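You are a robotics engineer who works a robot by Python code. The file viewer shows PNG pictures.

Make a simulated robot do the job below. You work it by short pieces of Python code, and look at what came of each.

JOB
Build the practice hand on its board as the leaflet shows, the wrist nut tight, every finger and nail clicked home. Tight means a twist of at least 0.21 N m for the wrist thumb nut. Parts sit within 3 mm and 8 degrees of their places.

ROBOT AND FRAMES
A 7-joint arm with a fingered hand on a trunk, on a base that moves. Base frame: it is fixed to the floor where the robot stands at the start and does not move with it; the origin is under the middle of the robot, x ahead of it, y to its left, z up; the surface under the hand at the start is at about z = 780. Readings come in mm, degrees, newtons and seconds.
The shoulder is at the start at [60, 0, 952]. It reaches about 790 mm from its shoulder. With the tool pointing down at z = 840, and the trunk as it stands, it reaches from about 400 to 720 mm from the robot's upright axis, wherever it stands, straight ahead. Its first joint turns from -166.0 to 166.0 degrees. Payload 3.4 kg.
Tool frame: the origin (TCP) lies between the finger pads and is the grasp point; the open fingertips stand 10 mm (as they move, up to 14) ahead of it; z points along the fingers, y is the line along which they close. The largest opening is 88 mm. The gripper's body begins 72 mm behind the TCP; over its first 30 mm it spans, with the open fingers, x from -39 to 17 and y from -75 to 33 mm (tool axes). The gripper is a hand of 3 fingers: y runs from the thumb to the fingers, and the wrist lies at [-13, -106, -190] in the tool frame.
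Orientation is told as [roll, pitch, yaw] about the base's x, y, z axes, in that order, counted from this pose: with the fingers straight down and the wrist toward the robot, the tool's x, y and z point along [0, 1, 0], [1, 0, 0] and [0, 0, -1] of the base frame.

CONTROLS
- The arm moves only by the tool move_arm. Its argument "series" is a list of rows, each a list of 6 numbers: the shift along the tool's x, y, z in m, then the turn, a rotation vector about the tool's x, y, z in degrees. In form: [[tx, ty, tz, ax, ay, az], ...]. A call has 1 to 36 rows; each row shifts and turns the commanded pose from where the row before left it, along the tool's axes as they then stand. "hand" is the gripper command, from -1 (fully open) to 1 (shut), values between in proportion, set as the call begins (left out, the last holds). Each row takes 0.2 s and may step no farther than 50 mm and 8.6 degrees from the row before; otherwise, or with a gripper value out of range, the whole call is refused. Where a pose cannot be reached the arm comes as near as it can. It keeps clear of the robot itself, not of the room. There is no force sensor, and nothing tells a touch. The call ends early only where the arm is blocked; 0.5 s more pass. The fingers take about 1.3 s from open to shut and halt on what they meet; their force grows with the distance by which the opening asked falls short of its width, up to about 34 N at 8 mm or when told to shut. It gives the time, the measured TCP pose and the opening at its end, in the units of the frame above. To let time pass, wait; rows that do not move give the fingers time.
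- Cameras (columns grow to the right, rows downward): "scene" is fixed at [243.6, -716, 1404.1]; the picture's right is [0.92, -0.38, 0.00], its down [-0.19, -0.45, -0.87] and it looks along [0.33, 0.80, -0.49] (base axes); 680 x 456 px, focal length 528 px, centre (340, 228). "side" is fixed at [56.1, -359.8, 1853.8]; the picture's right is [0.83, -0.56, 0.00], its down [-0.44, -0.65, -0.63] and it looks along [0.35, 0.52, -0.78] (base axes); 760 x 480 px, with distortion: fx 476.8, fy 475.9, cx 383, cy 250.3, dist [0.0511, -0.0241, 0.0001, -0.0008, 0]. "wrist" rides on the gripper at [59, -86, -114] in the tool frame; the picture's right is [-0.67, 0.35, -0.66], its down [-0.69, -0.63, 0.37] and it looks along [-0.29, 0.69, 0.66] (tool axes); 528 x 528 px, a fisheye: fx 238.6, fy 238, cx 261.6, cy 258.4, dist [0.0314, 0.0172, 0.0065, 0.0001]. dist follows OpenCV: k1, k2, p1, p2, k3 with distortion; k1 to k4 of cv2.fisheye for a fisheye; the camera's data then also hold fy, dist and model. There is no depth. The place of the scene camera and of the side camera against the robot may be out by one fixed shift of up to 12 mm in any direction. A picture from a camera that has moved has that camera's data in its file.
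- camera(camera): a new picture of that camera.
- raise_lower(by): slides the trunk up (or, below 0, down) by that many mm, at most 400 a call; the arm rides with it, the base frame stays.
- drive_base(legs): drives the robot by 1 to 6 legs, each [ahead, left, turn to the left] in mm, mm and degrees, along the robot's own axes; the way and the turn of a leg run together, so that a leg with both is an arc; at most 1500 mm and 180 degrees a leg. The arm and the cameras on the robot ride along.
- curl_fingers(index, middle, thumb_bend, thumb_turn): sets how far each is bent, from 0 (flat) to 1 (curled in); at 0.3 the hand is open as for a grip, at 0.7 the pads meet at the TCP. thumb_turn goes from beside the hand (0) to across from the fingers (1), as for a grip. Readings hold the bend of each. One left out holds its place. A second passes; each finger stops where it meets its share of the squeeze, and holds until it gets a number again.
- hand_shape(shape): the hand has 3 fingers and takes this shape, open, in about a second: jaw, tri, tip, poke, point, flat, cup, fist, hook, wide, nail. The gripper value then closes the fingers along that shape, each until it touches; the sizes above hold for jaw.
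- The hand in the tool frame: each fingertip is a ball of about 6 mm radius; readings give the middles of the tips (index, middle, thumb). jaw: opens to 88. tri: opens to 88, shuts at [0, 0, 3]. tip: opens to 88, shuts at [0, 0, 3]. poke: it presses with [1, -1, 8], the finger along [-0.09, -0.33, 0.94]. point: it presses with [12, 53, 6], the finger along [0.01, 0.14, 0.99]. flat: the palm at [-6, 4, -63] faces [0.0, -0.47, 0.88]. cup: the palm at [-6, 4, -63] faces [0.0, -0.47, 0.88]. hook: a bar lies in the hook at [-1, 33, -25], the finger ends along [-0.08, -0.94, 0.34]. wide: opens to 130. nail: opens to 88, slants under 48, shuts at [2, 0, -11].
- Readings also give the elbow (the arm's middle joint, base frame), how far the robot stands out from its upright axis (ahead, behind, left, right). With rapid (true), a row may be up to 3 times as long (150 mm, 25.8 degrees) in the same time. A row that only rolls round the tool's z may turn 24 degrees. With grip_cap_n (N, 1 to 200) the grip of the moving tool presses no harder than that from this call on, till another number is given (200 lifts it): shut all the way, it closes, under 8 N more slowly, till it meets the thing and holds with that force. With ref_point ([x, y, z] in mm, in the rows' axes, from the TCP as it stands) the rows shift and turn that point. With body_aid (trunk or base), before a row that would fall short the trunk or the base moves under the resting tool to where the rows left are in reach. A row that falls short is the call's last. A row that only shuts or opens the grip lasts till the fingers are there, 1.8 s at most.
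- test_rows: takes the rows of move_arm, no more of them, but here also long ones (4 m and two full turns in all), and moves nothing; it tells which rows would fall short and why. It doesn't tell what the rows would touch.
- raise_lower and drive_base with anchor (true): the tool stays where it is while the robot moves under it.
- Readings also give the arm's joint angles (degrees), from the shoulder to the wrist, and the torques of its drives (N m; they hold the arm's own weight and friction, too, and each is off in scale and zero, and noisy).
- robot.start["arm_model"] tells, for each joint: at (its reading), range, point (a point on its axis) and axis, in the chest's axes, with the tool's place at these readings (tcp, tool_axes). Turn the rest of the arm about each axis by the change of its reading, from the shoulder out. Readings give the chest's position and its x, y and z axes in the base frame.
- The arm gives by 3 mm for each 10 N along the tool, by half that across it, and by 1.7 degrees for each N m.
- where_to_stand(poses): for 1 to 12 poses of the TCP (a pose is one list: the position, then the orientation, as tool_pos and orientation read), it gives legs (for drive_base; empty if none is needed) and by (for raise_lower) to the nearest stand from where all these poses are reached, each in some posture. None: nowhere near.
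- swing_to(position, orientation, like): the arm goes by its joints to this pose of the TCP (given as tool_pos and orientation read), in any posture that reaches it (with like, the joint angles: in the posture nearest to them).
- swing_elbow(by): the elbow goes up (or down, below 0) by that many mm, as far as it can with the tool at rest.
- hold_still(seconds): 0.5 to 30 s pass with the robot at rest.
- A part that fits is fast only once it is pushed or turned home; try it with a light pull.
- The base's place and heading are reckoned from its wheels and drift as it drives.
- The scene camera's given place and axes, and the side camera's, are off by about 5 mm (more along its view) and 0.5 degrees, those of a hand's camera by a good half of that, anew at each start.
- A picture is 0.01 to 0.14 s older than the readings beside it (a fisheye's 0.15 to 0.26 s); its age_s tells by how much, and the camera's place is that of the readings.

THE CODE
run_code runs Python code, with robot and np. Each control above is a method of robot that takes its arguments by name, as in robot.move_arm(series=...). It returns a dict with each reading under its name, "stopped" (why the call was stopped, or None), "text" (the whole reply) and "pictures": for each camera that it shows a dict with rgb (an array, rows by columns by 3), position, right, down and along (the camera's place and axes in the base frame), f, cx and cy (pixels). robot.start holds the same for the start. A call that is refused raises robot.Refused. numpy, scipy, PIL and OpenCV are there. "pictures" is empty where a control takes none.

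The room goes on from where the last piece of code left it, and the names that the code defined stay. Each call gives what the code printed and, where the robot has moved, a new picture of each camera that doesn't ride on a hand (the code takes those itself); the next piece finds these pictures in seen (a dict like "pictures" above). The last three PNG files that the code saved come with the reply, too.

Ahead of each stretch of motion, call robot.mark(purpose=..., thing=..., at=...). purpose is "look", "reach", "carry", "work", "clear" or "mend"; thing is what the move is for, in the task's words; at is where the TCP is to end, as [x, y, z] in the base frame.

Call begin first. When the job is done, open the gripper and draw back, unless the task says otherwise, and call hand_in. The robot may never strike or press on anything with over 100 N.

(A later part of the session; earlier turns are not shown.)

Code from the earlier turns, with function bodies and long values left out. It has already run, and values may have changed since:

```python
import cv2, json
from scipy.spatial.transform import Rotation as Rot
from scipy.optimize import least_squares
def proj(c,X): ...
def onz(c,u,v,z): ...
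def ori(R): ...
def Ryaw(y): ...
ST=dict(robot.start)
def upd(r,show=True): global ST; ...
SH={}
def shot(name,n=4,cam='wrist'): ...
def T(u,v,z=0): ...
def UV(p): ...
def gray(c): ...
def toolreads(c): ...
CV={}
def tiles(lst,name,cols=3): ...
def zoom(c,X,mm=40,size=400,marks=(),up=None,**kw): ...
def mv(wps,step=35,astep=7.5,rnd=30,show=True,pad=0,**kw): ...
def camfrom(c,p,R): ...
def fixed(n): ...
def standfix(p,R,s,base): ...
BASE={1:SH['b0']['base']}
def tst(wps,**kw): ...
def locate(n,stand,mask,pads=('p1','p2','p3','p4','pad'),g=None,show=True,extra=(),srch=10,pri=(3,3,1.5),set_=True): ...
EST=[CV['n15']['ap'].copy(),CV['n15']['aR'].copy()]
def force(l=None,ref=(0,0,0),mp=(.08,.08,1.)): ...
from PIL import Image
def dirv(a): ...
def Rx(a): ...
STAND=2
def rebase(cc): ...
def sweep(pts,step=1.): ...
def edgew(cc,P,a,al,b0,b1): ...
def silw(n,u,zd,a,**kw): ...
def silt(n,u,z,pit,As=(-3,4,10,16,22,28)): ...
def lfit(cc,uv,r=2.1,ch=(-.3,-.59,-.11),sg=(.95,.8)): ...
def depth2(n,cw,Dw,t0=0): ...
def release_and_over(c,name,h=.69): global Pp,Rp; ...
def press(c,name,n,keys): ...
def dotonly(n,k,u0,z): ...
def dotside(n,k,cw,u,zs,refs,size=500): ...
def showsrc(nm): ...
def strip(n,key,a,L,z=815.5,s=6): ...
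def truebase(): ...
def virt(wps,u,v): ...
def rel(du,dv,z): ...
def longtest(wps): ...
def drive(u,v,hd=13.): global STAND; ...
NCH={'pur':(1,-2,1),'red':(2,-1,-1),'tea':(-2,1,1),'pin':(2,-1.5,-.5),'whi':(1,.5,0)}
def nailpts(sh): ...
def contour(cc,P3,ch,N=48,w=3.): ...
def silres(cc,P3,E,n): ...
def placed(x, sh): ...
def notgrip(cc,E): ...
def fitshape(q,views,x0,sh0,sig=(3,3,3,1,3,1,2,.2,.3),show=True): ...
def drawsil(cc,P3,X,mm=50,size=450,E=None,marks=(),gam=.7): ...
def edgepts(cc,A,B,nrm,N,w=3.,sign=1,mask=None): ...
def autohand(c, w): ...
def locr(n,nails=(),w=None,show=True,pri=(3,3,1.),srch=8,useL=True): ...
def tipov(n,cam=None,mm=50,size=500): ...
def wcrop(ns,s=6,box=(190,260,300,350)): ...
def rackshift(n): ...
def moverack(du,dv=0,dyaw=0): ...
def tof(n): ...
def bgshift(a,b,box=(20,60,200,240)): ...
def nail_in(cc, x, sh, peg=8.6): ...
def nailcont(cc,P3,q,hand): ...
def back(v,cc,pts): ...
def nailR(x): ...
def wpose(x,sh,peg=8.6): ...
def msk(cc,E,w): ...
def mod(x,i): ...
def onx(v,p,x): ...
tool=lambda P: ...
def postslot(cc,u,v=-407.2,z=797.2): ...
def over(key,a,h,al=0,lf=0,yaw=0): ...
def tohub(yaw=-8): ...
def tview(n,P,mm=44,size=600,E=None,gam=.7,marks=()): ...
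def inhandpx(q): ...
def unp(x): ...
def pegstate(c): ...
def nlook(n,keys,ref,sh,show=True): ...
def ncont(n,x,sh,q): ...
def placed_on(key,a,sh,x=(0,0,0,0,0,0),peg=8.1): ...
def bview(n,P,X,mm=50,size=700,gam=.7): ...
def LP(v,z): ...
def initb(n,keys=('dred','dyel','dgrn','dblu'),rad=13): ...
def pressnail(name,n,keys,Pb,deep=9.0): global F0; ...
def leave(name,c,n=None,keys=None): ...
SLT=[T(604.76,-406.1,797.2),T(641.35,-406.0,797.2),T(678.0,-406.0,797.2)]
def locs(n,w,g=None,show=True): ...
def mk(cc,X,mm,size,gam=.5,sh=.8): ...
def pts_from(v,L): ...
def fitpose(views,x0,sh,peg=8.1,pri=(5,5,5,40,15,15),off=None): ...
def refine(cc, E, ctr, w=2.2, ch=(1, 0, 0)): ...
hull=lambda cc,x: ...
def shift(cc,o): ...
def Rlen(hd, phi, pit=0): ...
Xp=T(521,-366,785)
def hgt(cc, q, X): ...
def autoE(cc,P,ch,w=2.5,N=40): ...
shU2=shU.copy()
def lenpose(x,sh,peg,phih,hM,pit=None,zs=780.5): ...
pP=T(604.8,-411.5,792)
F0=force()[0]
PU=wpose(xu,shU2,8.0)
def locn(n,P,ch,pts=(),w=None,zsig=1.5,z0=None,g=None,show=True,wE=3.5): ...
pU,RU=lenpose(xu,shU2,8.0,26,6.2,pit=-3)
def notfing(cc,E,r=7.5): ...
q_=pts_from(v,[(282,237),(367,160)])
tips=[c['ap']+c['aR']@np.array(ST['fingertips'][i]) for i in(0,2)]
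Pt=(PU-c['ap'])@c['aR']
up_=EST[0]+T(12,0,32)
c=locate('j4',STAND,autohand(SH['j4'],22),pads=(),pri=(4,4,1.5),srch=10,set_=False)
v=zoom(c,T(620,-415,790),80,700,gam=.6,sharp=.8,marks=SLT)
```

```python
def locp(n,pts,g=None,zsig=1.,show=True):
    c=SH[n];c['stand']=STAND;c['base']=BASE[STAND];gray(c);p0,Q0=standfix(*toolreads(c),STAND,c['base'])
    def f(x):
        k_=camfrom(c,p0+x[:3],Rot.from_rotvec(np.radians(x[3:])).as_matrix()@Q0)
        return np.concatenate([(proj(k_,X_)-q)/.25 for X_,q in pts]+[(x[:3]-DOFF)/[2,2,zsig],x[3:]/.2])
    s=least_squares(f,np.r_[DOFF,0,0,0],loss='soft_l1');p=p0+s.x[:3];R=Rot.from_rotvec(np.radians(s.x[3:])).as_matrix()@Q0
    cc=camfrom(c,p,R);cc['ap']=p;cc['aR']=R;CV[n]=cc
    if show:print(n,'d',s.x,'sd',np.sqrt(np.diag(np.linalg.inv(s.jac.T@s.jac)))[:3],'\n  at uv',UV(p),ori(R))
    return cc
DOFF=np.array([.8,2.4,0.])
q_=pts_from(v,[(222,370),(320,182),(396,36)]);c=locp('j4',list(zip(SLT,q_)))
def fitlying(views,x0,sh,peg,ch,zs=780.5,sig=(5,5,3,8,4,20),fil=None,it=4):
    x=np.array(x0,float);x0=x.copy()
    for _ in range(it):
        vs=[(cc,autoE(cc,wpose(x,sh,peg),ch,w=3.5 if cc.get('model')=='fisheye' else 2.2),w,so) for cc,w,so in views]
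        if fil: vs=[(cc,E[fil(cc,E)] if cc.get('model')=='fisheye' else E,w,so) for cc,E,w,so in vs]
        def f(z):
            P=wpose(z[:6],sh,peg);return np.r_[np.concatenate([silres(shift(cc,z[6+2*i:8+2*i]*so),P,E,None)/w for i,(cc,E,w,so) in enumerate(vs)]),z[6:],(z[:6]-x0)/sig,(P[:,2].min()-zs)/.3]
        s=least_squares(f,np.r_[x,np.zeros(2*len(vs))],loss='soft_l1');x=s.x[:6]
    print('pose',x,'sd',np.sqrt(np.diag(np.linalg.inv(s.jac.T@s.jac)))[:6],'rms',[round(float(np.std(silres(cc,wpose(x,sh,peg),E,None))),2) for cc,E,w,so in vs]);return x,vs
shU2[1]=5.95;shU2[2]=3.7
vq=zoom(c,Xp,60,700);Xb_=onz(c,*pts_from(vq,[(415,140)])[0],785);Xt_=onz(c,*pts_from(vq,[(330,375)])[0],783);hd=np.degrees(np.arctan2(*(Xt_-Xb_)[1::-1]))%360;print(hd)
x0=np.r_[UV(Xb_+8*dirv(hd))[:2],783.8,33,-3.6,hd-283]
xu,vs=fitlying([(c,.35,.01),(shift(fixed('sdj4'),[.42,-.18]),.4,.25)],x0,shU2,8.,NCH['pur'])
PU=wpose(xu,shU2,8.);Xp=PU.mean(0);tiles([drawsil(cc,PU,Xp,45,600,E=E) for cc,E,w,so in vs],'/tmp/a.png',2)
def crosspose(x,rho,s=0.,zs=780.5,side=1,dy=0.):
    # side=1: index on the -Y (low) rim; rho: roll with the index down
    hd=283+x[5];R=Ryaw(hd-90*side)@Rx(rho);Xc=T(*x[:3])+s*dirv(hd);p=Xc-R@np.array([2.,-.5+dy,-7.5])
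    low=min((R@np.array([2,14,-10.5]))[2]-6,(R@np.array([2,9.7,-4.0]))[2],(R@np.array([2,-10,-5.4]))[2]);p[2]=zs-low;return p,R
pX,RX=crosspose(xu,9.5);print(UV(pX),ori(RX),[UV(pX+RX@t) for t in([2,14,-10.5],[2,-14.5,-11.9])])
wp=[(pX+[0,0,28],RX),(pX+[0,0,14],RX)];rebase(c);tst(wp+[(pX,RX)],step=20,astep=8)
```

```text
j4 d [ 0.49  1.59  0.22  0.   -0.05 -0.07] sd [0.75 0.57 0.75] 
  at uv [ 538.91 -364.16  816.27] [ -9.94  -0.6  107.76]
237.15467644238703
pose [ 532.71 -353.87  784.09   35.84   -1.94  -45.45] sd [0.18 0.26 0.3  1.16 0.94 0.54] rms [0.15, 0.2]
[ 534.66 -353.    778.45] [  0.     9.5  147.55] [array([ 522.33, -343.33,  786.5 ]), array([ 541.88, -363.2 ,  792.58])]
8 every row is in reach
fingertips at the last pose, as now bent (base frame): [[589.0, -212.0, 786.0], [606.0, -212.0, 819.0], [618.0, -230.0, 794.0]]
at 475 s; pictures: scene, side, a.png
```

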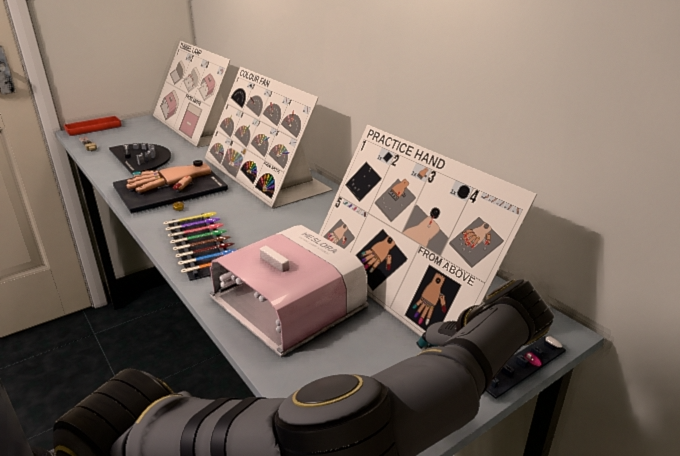

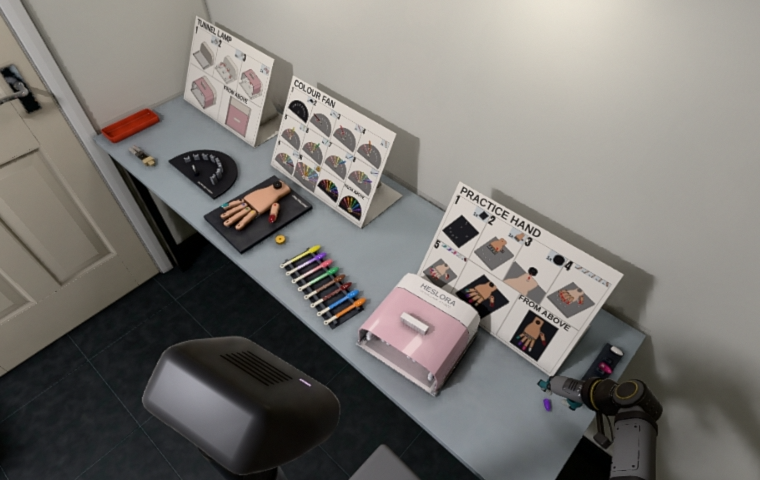

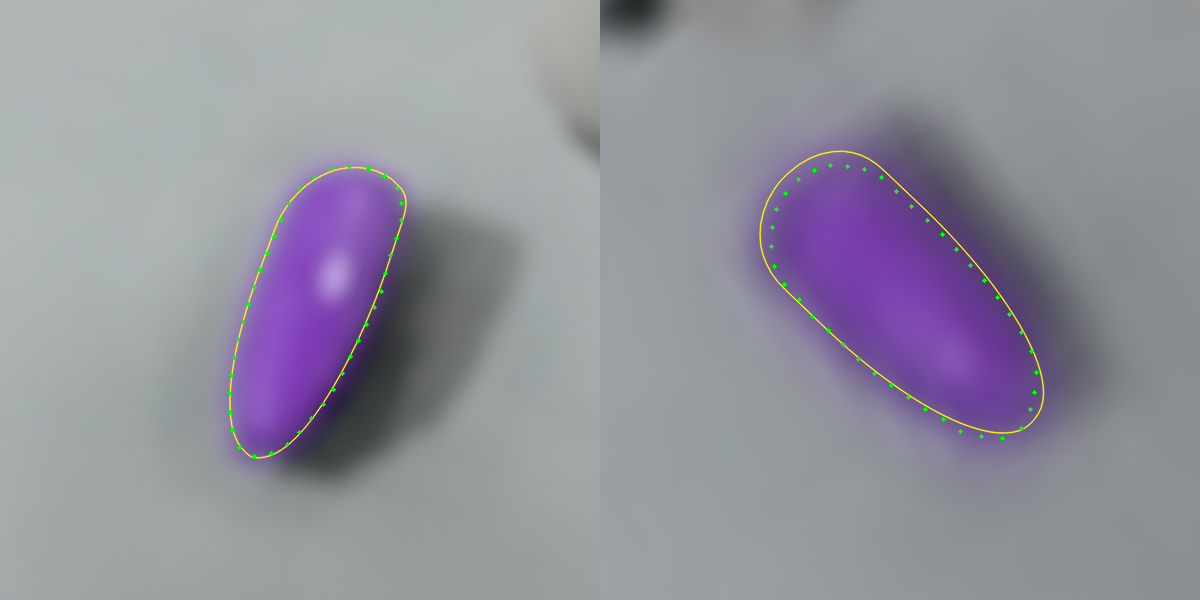

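```python
from scipy.optimize import minimize
import time
def nailpoly(a,h,L,t=.4):
    ph=np.linspace(0,np.pi,25);D=np.r_[[[a,0]],np.c_[a*np.cos(ph),t+h*np.sin(ph)],[[-a,0]]];Pg=np.array([[1.1,-L],[1.1,.3],[-1.1,.3],[-1.1,-L]]);return [D,Pg]
def cdist(C,P):
    # signed distance, contact point, outward normal from a convex ccw polygon to points C
    A=P;B=np.roll(P,-1,0);e=B-A;l2=(e**2).sum(1)+1e-12;t=np.clip(((C[:,None]-A)*e).sum(2)/l2,0,1);Q=A+t[...,None]*e;d=np.linalg.norm(C[:,None]-Q,axis=2);i=d.argmin(1);k=np.arange(len(C))
    nrm=np.c_[e[:,1],-e[:,0]]/np.sqrt(l2)[:,None];ins=(((C[:,None]-A)*nrm).sum(2)<=0).all(1);dd=d[k,i]*np.where(ins,-1,1);n=(C-Q[k,i])/(dd[:,None]+1e-12);return dd,Q[k,i],n
def rot2(a): c_,s_=np.cos(a),np.sin(a);return np.array([[c_,-s_],[s_,c_]])
def sim2(poly,q0,hand,T_,par,env,y0=(15,-15),dt=.004,rec=.25):
    # world: x toward the index, z up. hand(t)->(x,z of index ball level,rho deg index down,cap or ('w',half gap))
    kp,kn,mu,mun,mut,cv=par['kp'],par['kn'],par['mu'],par['mun'],par['mut'],par['cv'];q=np.array(q0,float);y=np.array(y0,float);out=[];dz=0.;hp=None;v=np.zeros(5)
    for it in range(int(T_/dt)):
        t=it*dt;hx,hz,rho,cap=hand(t);Rh=rot2(-np.radians(rho));ey=Rh[:,0];H=np.array([hx,hz]);cs=[]
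        circ=[];rad=[];own=[];kk=[];mm=[]
        for f_,sg in((0,1),(1,-1)):
            b=np.array([y[f_],0 if f_==0 else par['up']]);e=par['edge'][f_]
            loc=[b]+[b+[sg*(-e[0]+.35+k_*.94),-e[1]+.35+k_*par['sl']] for k_ in(0,.8,1.8,3.2)]
            circ+=[H+Rh@l for l in loc];rad+=[6]+[.35]*4;own+=[f_]*5;kk+=[kp]+[kn]*4;mm+=[mu]+[mun]*4
        circ=np.array(circ);rad=np.array(rad)
        vh=np.zeros((10,2)) if hp is None else (circ-hp[0]-np.outer((y-hp[1])[own],ey))/dt;hp=(circ.copy(),y.copy())
        Rn_=rot2(q[2]);K=np.diag([2e-4,2e-4,4e-3,0,0]);g=np.zeros(5);g[1]-=.012;g[2]-=.012*(Rn_@[0,1.2])[0]
        for f_,sg in((0,1),(1,-1)):
            if isinstance(cap,tuple): K[3+f_,3+f_]=50;g[3+f_]=50*np.clip((sg*cap[1]-y[f_])/.05,-20,20)
            else: K[3+f_,3+f_]=cap/6.;g[3+f_]=-sg*cap
        def add(pen,n,X,k,m,f_,vo):
            r=X-q[:2];J=np.zeros((2,5));J[:,:2]=np.eye(2);J[:,2]=[-r[1],r[0]]
            if f_ is not None:J[:,3+f_]=-ey
            jn=n@J;tg=np.array([-n[1],n[0]]);jt=tg@J;N=k*pen;vt=abs(jt@v-tg@vo);c_=min(cv,m*max(N,1e-4)/(vt+1e-3))
            g[:]+=jn*(N+k*dt*(n@vo))+jt*c_*(tg@vo);K[:]+=np.outer(jn,jn)*k*dt+np.outer(jt,jt)*c_
        for P in poly:
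            W=q[:2]+P@Rn_.T;d,Q,n=cdist(circ,W)
            for i in np.where(d<rad)[0]: add(rad[i]-d[i],-n[i],Q[i],kk[i],mm[i],own[i],vh[i])
            for B in env:
                d,Q,n=cdist(W,B);ii=np.where(d<0)[0]
                for i in ii[np.argsort(d[ii])][:2]: add(-d[i],n[i],W[i],30,mut,None,np.zeros(2))
                d,Q,n=cdist(B,W)
                for i in np.where(d<0)[0]: add(-d[i],-n[i],B[i],30,mut,None,np.zeros(2))
        v=np.linalg.solve(K,g);sc=max(1,np.abs(v[:3]*[1,1,7]).max()*dt/.08);v=v/sc;q+=v[:3]*dt;y+=v[3:]*dt
        if it%int(rec/dt)==0 or it==int(T_/dt)-1: out.append((t,q.copy(),y.copy(),circ.copy(),rad))
    return out
def box2(x0,x1,z0,z1): return np.array([[x0,z0],[x1,z0],[x1,z1],[x0,z1]],float)
def draw2(o,poly,env,S=9):
    t,q,y,circ,rad=o;im=np.full((260,360,3),255,np.uint8);f=lambda P:np.round((np.c_[P[:,0]*S+180,220-P[:,1]*S])*16).astype(np.int32)
    for B in env: cv2.fillPoly(im,[f(B)],(190,190,190),cv2.LINE_AA,4)
    for P in poly: cv2.fillPoly(im,[f(q[:2]+P@rot2(q[2]).T)],(150,60,200),cv2.LINE_AA,4)
    for c_,r_ in zip(circ,rad): cv2.circle(im,tuple(int(a) for a in f(c_[None])[0]),int(r_*S*16),(0,0,0),1,cv2.LINE_AA,4)
    cv2.putText(im,'t%.1f phi%.0f w%.1f'%(t,np.degrees(q[2]),y[0]-y[1]-12.7),(5,15),0,.5,(255,0,0),1);return im
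par=dict(kp=5.,kn=10.,mu=.9,mun=.5,mut=.5,cv=1.,up=1.6,edge=[(4.6,6.5),(4.0,6.5)],sl=.3)
post=[box2(-30,30,-8,0),box2(-4.15,-1.55,-1,10.4),box2(1.55,4.15,-1,10.4)];ims=[];t0=time.time()
for a,cap in((8.,5),(7.35,1),(4.9,4.5)):
    pl=nailpoly(a,3.8,3.5);o=sim2(pl,[0,10.4,0],lambda t:(0,10.4+2.5+np.clip(t-1,0,2)*4,0,cap),4,par,post,y0=(a+7.5,-a-7.5))
    ims+=[draw2(o[i],pl,post,S=7) for i in(4,8,10,12,-1)]
tiles(ims,'/tmp/a.png',5);print(time.time()-t0)
```

```text
8.999050617218018
at 475 s; pictures: a.png
```

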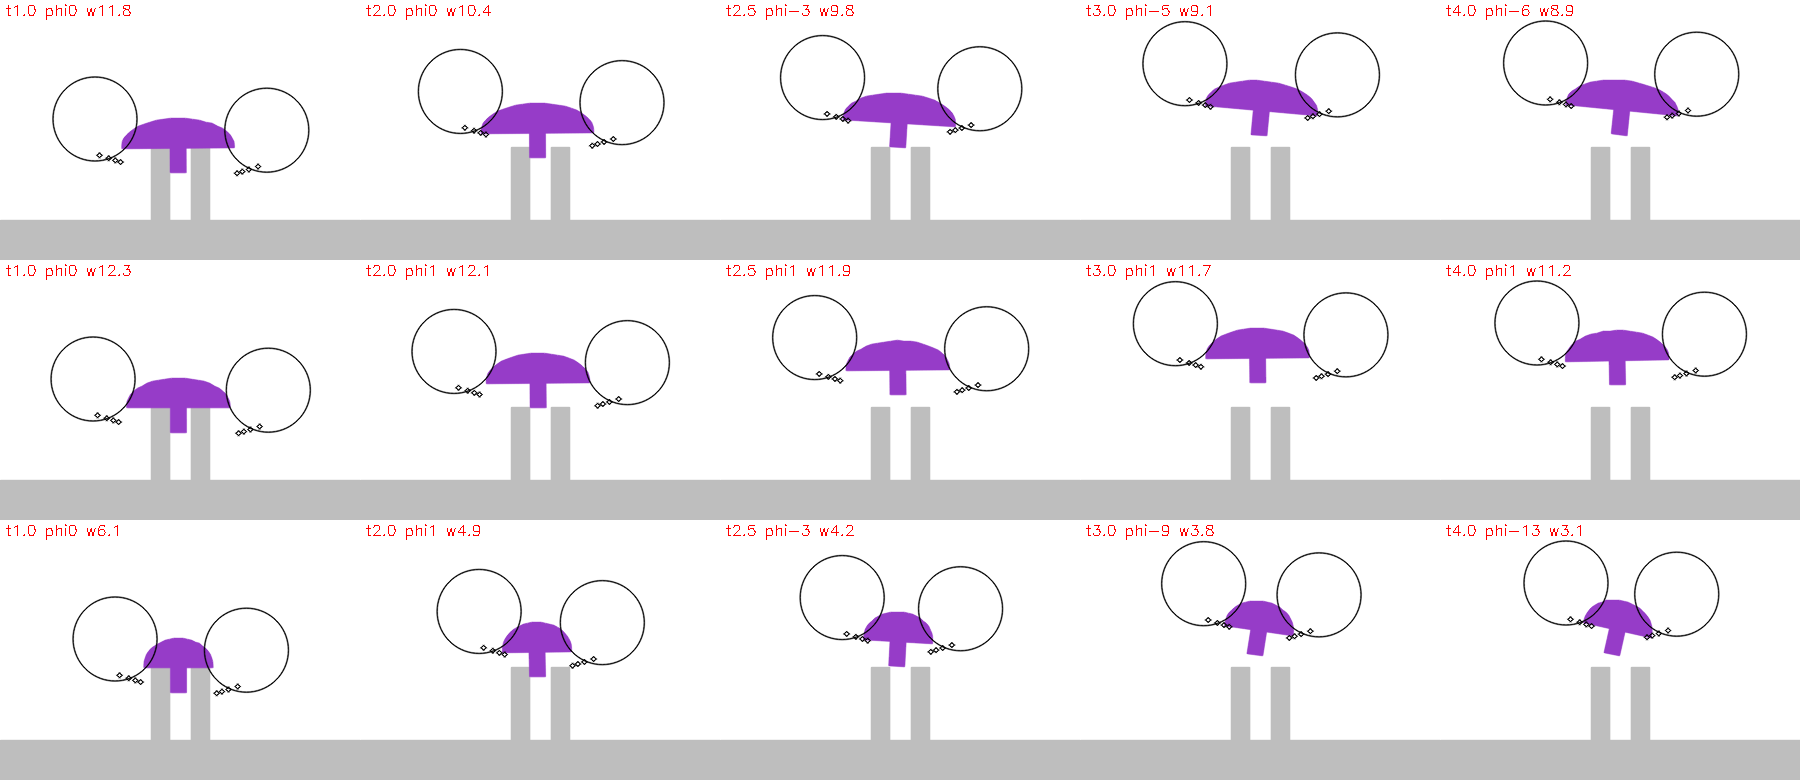

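```python
t0=time.time()
for mu,cv,e1,up in[(.3,1.,4.0,1.6),(.45,1.,4.0,1.6),(.9,.15,4.0,1.6),(.45,.3,3.6,2.2),(.3,.3,3.6,2.2),(.9,.05,3.6,2.2)]:
    pr=dict(par,mu=mu,mun=min(mu,.5),cv=cv,up=up,edge=[(4.6,6.5),(e1,6.5)]);res=[]
    for a,cap,z0 in((8.,5,2.0),(7.35,1,1.6),(4.9,4.5,3.2)):
        pl=nailpoly(a,3.8,3.5);o=sim2(pl,[0,10.4,0],lambda t:(0,10.4+z0+np.clip(t-1,0,1.6)*4.3,0,cap),3,pr,post,y0=(a+7.,-a-7.),dt=.005)
        res.append([(round(o[i][1][1]-10.4,1),round(np.degrees(o[i][1][2])),round(o[i][2][0]-o[i][2][1]-12.7,1)) for i in(4,7,-1)])
    print(mu,cv,e1,up,str(res).replace('np.float64',''))
print(time.time()-t0)
```

```text
0.3 1.0 4.0 1.6 [[((-0.0), 0, (12.2)), ((1.7), 7, (10.8)), ((3.8), -7, (8.9))], [((-0.0), 0, (12.9)), ((1.6), 12, (11.2)), ((5.2), 13, (11.2))], [((-0.0), 0, (5.3)), ((1.3), -9, (3.7)), ((5.0), -13, (3.0))]]
0.45 1.0 4.0 1.6 [[((-0.0), 0, (12.2)), ((1.6), 6, (10.9)), ((3.8), -7, (9.2))], [((-0.0), 0, (12.9)), ((3.0), 1, (12.8)), ((1.4), 11, (11.3))], [((-0.0), 0, (5.3)), ((1.3), -9, (3.8)), ((5.0), -13, (3.1))]]
0.9 0.15 4.0 1.6 [[((-0.0), 1, (12.2)), ((0.3), -5, (9.7)), ((3.8), -7, (8.1))], [((-0.0), 0, (12.9)), ((1.9), 3, (12.0)), ((3.7), -4, (9.7))], [((-0.0), 0, (5.3)), ((1.2), -10, (3.6)), ((5.0), -13, (2.9))]]
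0.45 0.3 3.6 2.2 [[((0.0), 2, (11.7)), ((0.5), -7, (9.4)), ((4.1), -9, (7.9))], [((-0.0), 0, (12.7)), ((1.6), 11, (10.9)), ((4.1), 14, (10.3))], [((-0.0), 0, (4.8)), ((1.5), -14, (3.3)), ((5.3), -17, (2.6))]]
0.3 0.3 3.6 2.2 [[((0.0), 2, (11.7)), ((0.5), -7, (9.3)), ((4.1), -9, (7.9))], [((-0.0), 0, (12.7)), ((1.6), 11, (10.9)), ((0.7), 12, (6.6))], [((-0.0), 0, (4.8)), ((1.5), -14, (3.2)), ((5.3), -17, (2.6))]]
0.9 0.05 3.6 2.2 [[((0.0), 3, (11.7)), ((0.5), -8, (9.1)), ((4.1), -9, (7.7))], [((-0.0), 0, (12.7)), ((0.4), 0, (10.3)), ((0.9), 16, (3.6))], [((-0.0), 0, (4.8)), ((1.6), -15, (3.2)), ((5.3), -17, (2.5))]]
35.514158725738525
at 475 s; pictures: none, as the robot has not moved
```

```python
ENS=[dict(par,mu=mu,mun=min(mu,.5),cv=cv,up=up,edge=[(4.6,6.5),(e1,6.5)]) for mu,cv,e1,up in[(.45,.3,3.6,2.2),(.9,.05,3.6,2.0),(.3,1.,4.0,1.4)]]
tab=[box2(-60,60,-20,0)]
def rest(a,L): 
    ph=np.arctan2(L,a-1.1);return ph,a*np.sin(ph)
def hz_for(rho,yi,clr,e=(4.6,6.5)):
    r=np.radians(rho);return max(6,e[1]*np.cos(r)-e[0]*np.sin(r))+clr+yi*np.sin(r)
plU=nailpoly(5.95,3.4,3.5);ph,zc=rest(5.95,3.5);t0=time.time();OUT={}
for rho in(3,7,11,15):
  for cap in(5,):
    res=[]
    for k_,pr in enumerate(ENS):
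        hz=hz_for(rho,9.8,.15);o=sim2(plU,[0,zc,-ph],lambda t:(0,hz+np.clip(t-2,0,1)*8,rho,cap),3.5,pr,tab,y0=(12.5,-12.5),dt=.005);OUT[rho,k_]=o
        res.append([(round(o[i][1][1],1),round(np.degrees(o[i][1][2])),round(o[i][2][0]-o[i][2][1]-12.7,1)) for i in(8,-1)])
    print(rho,cap,str(res).replace('np.float64',''))
print(time.time()-t0)
tiles([draw2(OUT[rho,0][i],plU,tab) for rho in(3,7,11,15) for i in(2,4,8,10,-1)],'/tmp/a.png',5)
```

```text
3 5 [[((5.6), -72, (3.4)), ((11.1), -86, (2.2))], [((5.5), -72, (3.3)), ((8.1), -152, (-3.9))], [((5.4), -67, (3.7)), ((11.2), -81, (2.6))]]
7 5 [[((3.4), -36, (5.7)), ((9.2), -154, (-4.0))], [((3.4), -35, (5.8)), ((9.0), -157, (-4.0))], [((3.7), -39, (6.4)), ((8.0), -154, (-3.4))]]
11 5 [[((3.4), -33, (4.1)), ((5.9), -82, (-8.0))], [((3.6), -26, (4.4)), ((5.9), -82, (-7.7))], [((3.4), -35, (5.9)), ((9.3), -159, (-3.4))]]
15 5 [[((3.8), -41, (3.9)), ((6.0), -91, (-8.4))], [((3.7), -40, (3.9)), ((6.0), -93, (-8.2))], [((3.4), -35, (4.5)), ((5.9), -90, (-7.6))]]
14.615462303161621
at 475 s; pictures: a.png
```

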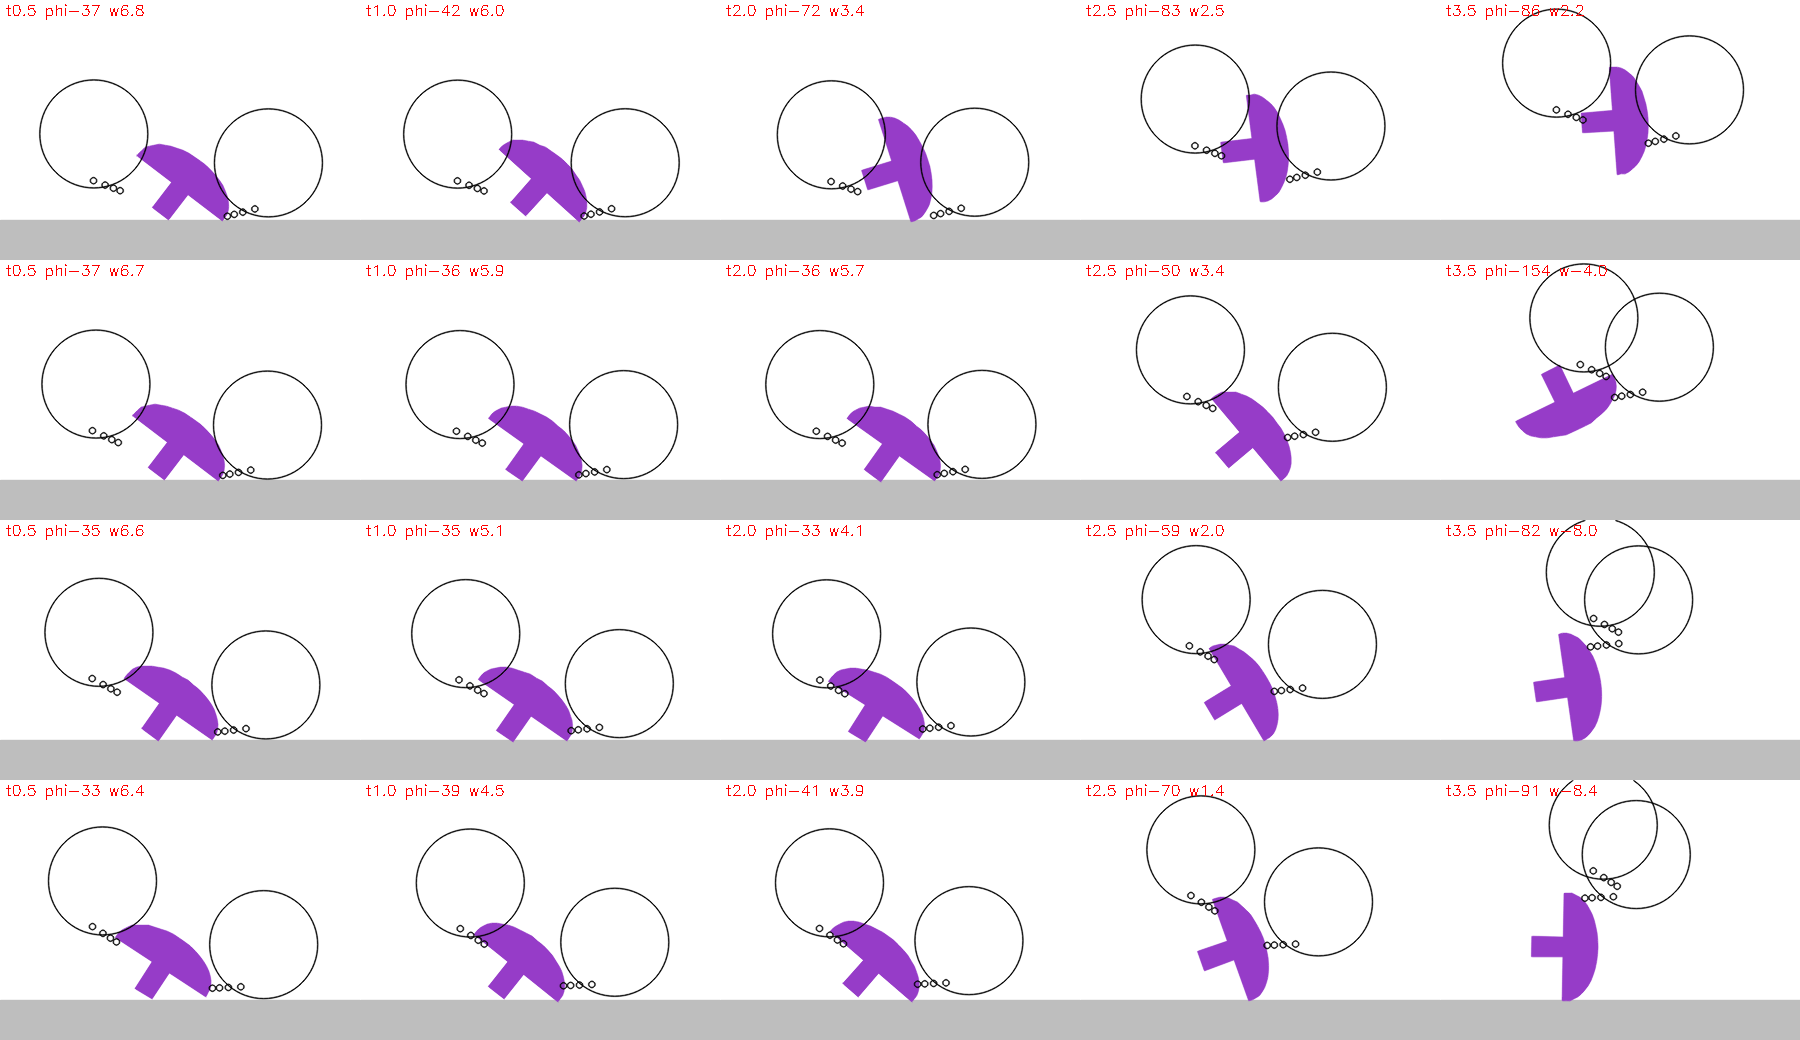

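```python
t0=time.time();OUT={}
def hz2(rho,yi,clr,pr):
    r=np.radians(rho);a=hz_for(rho,yi,clr);e=pr['edge'][1];b=clr-(pr['up']-e[1])*np.cos(r)-(yi-e[0])*np.sin(r);return max(a,b)
for cap in(1,4):
    res=[]
    for k_,pr in enumerate(ENS):
        def hand(t):
            rho=11-17*np.clip((t-1)/1.2,0,1);return(0,hz2(rho,10,.15,pr)+np.clip(t-3,0,1)*8,rho,cap if t<2.4 else 5)
        o=sim2(plU,[0,zc,-ph],hand,4.5,pr,tab,y0=(12,-12),dt=.005);OUT[cap,k_]=o
        res.append([(round(o[i][1][1],1),round(np.degrees(o[i][1][2])),round(o[i][2][0]-o[i][2][1]-12.7,1)) for i in(4,9,12,-1)])
    print(cap,str(res).replace('np.float64',''))
for rho in(0,-4):
    res=[]
    for k_,pr in enumerate(ENS):
        o=sim2(plU,[0,3.5,0],lambda t:(0,hz2(rho,10,.4,pr)+np.clip(t-1,0,1)*8,rho,5),3,pr,tab,y0=(13,-13),dt=.005);OUT[rho,k_]=o
        res.append([(round(o[i][1][1],1),round(np.degrees(o[i][1][2])),round(o[i][2][0]-o[i][2][1]-12.7,1)) for i in(4,8,-1)])
    print('upright',rho,str(res).replace('np.float64',''))
print(time.time()-t0)
tiles([draw2(OUT[k_,0][i],plU,tab) for k_ in(1,4) for i in(4,6,9,12,-1)]+[draw2(OUT[k_,0][i],plU,tab) for k_ in(0,-4) for i in(2,4,6,8,-1)],'/tmp/a.png',5)
```

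```text
1 [[((3.5), -35, (6.9)), ((3.5), -2, (9.3)), ((3.4), -4, (7.5)), ((9.0), -8, (4.3))], [((3.5), -36, (7.1)), ((3.7), -39, (7.3)), ((5.0), -59, (3.9)), ((6.4), -133, (-3.1))], [((3.5), -36, (7.5)), ((4.0), -43, (7.0)), ((4.8), -55, (4.1)), ((10.2), -72, (2.6))]]
4 [[((3.4), -35, (5.4)), ((3.6), -38, (6.2)), ((5.0), -60, (3.9)), ((10.2), -77, (2.2))], [((3.4), -35, (5.4)), ((5.0), -58, (4.2)), ((5.0), -59, (3.8)), ((6.4), -133, (-3.1))], [((3.5), -36, (6.5)), ((4.8), -54, (4.7)), ((4.8), -55, (4.0)), ((10.2), -72, (2.6))]]
upright 0 [[((3.4), 2, (6.2)), ((10.1), -13, (4.3)), ((10.1), -14, (4.3))], [((3.4), 4, (6.2)), ((10.0), -12, (4.3)), ((10.0), -12, (4.3))], [((3.4), 3, (6.7)), ((9.8), -9, (4.8)), ((9.7), -9, (4.8))]]
upright -4 [[((3.4), 0, (6.6)), ((9.7), -9, (4.3)), ((9.7), -10, (4.3))], [((3.4), -1, (6.7)), ((9.6), -8, (4.3)), ((9.6), -8, (4.3))], [((3.4), -1, (7.3)), ((9.3), -5, (4.8)), ((9.3), -5, (4.8))]]
16.301597118377686
at 475 s; pictures: a.png
```

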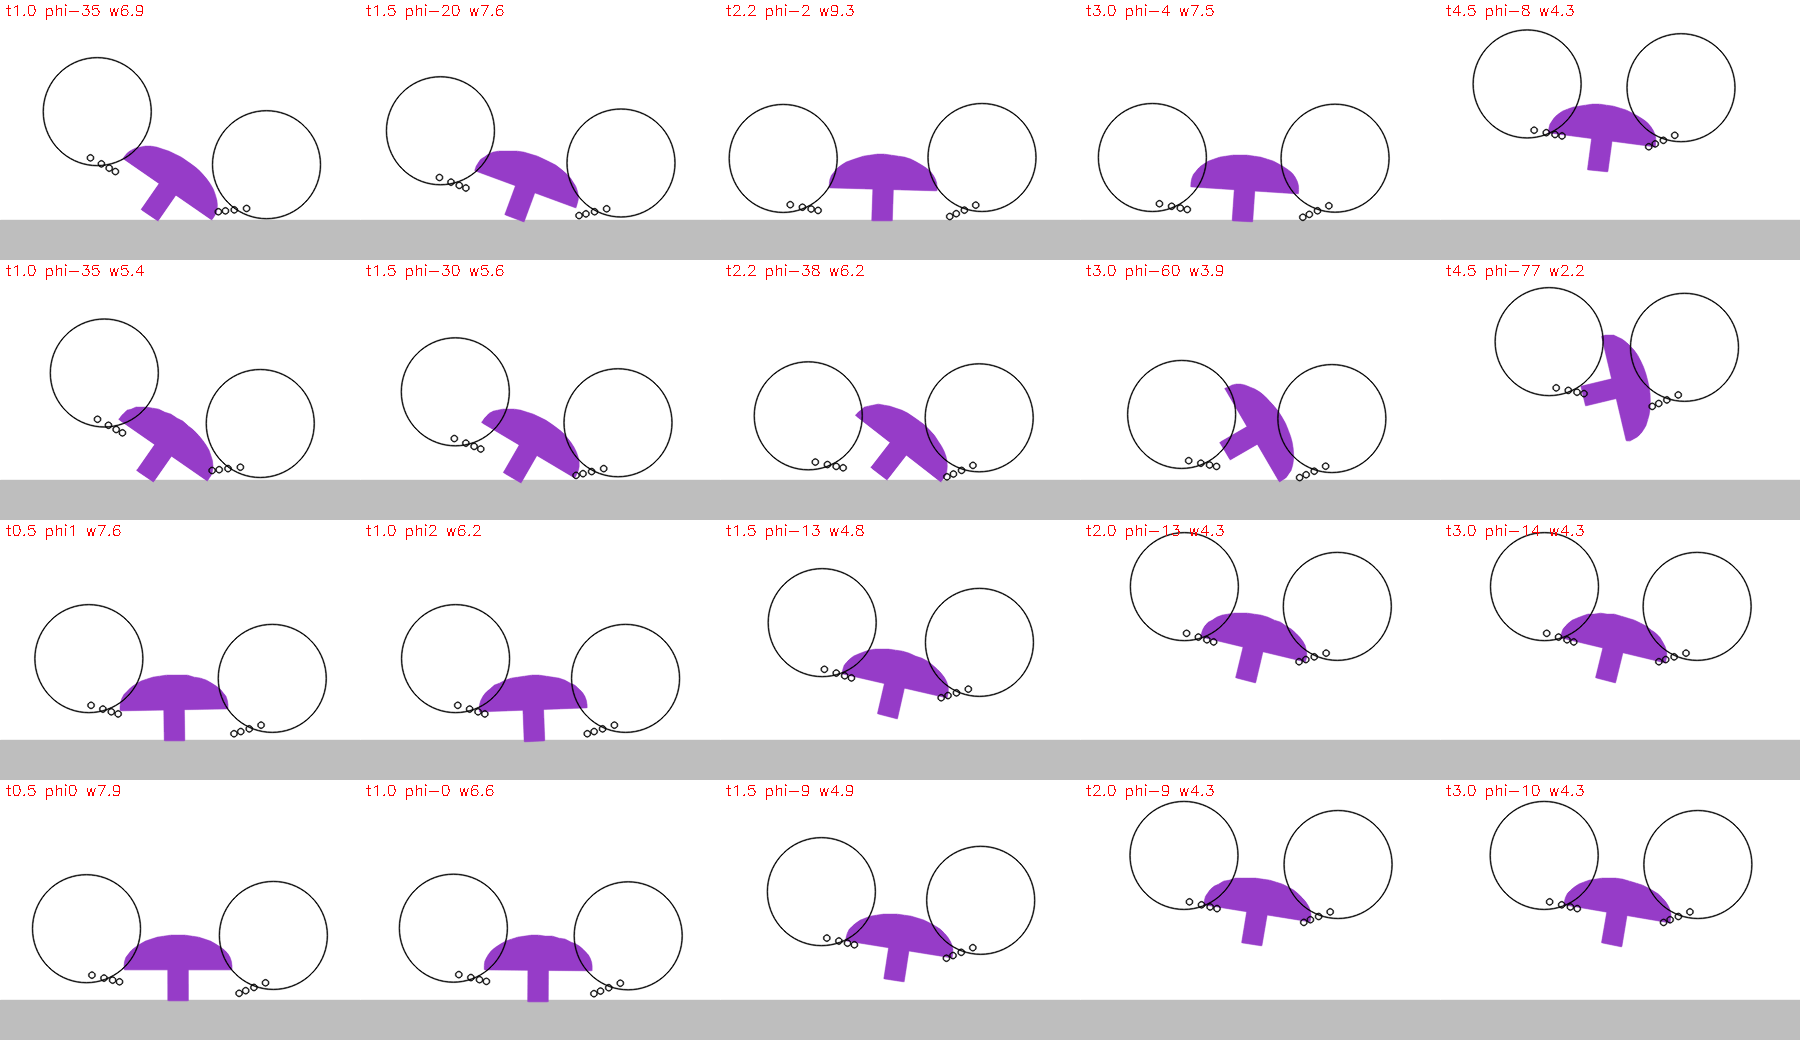

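```python
rebase(c);PS=np.array([5.2,.3,-4.7])   # underside of the shut pinch, uphill edge
def standpose(x,sh,peg,sP,zs=780.5):
    P=wpose(x,sh,peg);hd=283+x[5];al=(P-T(*x[:3]))@dirv(hd)+peg;k=np.abs(al-sP)<1.2;Xt=P[k][P[k][:,2].argmax()];Xt=Xt+(sP-((Xt-T(*x[:3]))@dirv(hd)+peg))*dirv(hd)
    R=Ryaw(hd-270);return Xt-R@PS,R,Xt
pS,RS_,Xt=standpose(xu,shU2,8.,21);print(UV(Xt),UV(pS),ori(RS_))
robot.mark(purpose='mend',thing='purple nail',at=[float(v) for v in pS])
wp=[(pS+[0,0,40],Ryaw(60)),(pS+[0,0,30],Ryaw(-10)),(pS+[0,0,14],RS_),(pS+[0,0,5],RS_)]
t_=tst(wp,step=14,astep=8.3,rnd=5);assert t_['text'].startswith('every')
mv(wp,step=14,astep=8.3,rnd=5,pad=2,hand=1,grip_cap_n=20);F0=force()[0]
shot('j5',20);shot('scj5',20,'scene');shot('sdj5',20,'side');print(ST['fingertips'])
c=locate('j5',STAND,autohand(SH['j5'],0),pads=(),pri=(4,4,1.5),srch=10,set_=False)
v=zoom(c,T(630,-410,790),90,700,gam=.6,sharp=.8,marks=SLT)
tiles([drawsil(c,PU,Xp,56,700),v['im']],'/tmp/a.png',2)
```

```text
[ 524.55 -364.11  787.71] [ 520.63 -367.55  783.01] [  0.     0.   -32.45]
19 every row is in reach
fingertips at the last pose, as now bent (base frame): [[611.0, -245.0, 799.0], [589.0, -242.0, 829.0], [581.0, -226.0, 801.0]]
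t 479.3 pos [595.7, -237.1, 787.7] ori [-0.3, -0.4, -32.4] w 0.2 stop None 
  q [-142.1, -24.7, -132.5, 121.7, -80.5, 45.2, 110.9] base [117.5, -302.8, 12.1] trunk [-425.0, 165.0]
[[3.8, 2.2, -10.8], [-6.9, -1.4, -49.3], [2.1, -6.5, -12.1]]
j5 n 1 [] med 0.01 d [ 1.15  2.91  0.27  0.02 -0.01  0.  ] sd [1.72 0.54 1.41] 
  at [ 590.3  -239.81  787.83] [ -0.26  -0.45 -32.12] vs est [ 0.33  1.2  -0.17]
at 479 s; pictures: scene, side, a.png
```

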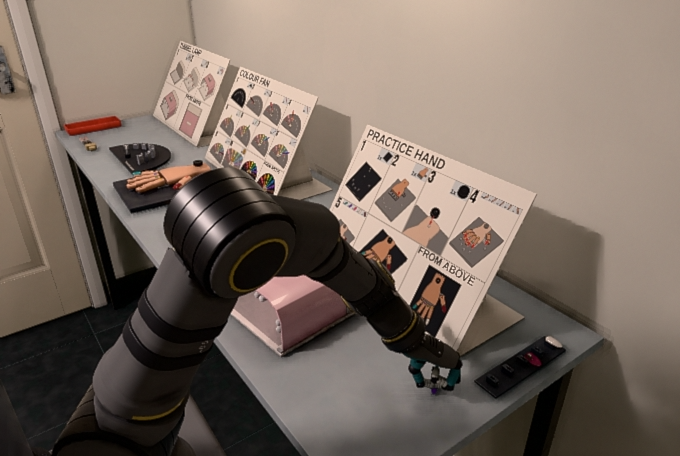

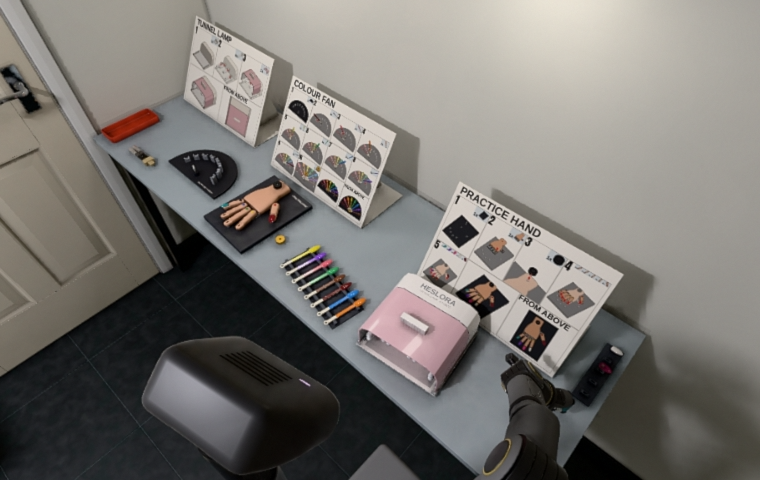

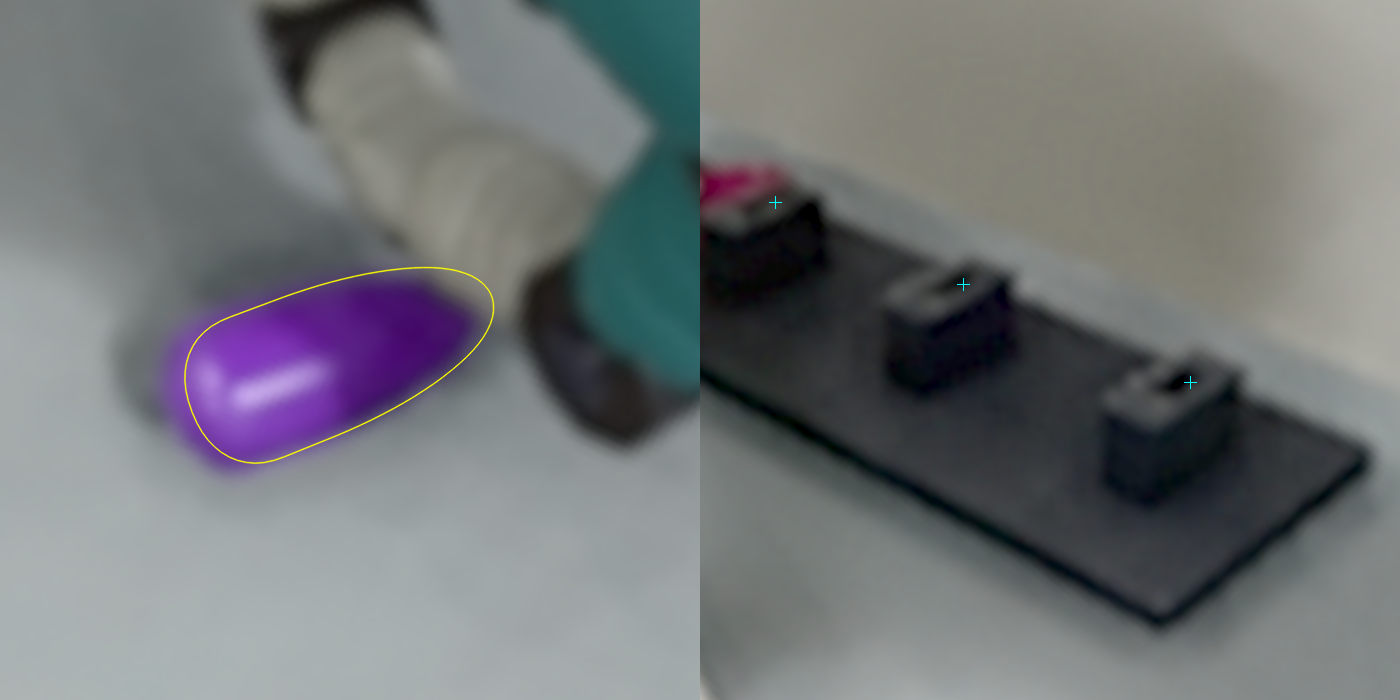

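```python
import time
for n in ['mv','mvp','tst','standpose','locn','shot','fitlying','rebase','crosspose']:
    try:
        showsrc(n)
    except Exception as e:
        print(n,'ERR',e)
print('xu',xu,'pS',pS,UV(pS) if 'UV' in globals() else None)
print('RS_',RS_,'PS',PS)
print('EST',EST)
```

```text
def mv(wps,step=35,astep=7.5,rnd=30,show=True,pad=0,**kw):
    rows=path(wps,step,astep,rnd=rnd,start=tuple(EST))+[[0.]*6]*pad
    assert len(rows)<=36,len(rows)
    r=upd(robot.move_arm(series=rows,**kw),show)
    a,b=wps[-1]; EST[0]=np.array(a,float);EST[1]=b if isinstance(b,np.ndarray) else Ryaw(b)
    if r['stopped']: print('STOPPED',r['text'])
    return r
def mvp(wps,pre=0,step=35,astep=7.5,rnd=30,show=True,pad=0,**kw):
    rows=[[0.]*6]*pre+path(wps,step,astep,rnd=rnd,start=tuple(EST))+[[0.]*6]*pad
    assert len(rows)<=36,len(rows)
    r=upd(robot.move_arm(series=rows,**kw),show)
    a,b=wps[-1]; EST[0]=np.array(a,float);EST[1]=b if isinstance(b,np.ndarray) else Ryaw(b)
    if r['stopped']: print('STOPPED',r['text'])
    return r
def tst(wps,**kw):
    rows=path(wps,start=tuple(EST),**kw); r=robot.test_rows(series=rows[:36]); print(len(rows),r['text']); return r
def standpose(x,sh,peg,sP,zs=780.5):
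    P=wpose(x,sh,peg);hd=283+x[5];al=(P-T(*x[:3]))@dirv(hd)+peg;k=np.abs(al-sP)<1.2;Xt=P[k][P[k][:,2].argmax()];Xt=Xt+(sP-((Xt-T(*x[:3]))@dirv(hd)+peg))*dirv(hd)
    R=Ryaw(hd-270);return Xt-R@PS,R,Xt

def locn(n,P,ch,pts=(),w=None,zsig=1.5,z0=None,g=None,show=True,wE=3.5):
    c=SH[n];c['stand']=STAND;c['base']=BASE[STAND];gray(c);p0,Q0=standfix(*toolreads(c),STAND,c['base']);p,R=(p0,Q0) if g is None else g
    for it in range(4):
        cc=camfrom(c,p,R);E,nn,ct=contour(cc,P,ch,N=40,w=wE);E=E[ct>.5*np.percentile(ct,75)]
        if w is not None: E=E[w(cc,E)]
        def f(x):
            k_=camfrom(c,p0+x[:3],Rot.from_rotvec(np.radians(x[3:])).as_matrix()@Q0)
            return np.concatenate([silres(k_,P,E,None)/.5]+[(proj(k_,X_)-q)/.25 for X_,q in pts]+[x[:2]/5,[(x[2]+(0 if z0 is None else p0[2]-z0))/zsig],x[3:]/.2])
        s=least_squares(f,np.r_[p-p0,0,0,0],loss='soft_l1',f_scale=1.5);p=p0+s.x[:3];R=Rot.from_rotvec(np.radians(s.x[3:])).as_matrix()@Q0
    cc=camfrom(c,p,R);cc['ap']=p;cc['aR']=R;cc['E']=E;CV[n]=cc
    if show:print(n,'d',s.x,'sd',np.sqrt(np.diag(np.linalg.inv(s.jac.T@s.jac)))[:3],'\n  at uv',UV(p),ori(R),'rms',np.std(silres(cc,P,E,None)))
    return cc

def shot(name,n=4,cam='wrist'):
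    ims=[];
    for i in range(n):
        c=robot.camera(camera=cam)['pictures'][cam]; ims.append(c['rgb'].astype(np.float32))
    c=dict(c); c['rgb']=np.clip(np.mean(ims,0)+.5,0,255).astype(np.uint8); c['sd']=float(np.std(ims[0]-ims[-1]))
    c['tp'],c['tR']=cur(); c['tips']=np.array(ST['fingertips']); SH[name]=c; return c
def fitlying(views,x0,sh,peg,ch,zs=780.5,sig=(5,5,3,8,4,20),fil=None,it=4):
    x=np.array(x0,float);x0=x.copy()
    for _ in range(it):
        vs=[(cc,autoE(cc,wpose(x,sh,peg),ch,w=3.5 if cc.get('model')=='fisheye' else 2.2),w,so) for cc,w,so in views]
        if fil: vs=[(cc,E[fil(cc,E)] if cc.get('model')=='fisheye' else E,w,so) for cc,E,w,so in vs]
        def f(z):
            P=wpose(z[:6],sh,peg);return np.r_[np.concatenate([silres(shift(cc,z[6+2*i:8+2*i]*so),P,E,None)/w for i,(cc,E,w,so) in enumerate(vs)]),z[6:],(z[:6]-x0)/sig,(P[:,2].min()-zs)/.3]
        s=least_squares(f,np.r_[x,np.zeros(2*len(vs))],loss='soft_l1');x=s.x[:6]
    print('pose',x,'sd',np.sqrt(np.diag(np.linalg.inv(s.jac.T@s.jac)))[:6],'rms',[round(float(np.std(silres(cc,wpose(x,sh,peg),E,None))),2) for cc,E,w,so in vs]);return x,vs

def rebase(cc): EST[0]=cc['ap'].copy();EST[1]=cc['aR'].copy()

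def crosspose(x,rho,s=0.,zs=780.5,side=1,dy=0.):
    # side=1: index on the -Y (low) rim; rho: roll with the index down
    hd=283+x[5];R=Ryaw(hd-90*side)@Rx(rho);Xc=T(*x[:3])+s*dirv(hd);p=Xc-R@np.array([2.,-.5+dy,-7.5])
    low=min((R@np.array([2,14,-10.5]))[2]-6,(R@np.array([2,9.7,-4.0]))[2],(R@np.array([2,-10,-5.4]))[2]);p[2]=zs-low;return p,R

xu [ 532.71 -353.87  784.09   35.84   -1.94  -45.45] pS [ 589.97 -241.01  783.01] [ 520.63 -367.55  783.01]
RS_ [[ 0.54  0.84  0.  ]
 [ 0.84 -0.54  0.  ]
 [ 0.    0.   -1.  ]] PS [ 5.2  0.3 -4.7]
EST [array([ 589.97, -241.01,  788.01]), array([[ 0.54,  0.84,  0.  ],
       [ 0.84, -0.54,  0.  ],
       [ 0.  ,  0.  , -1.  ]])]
at 479 s; pictures: none, as the robot has not moved
```

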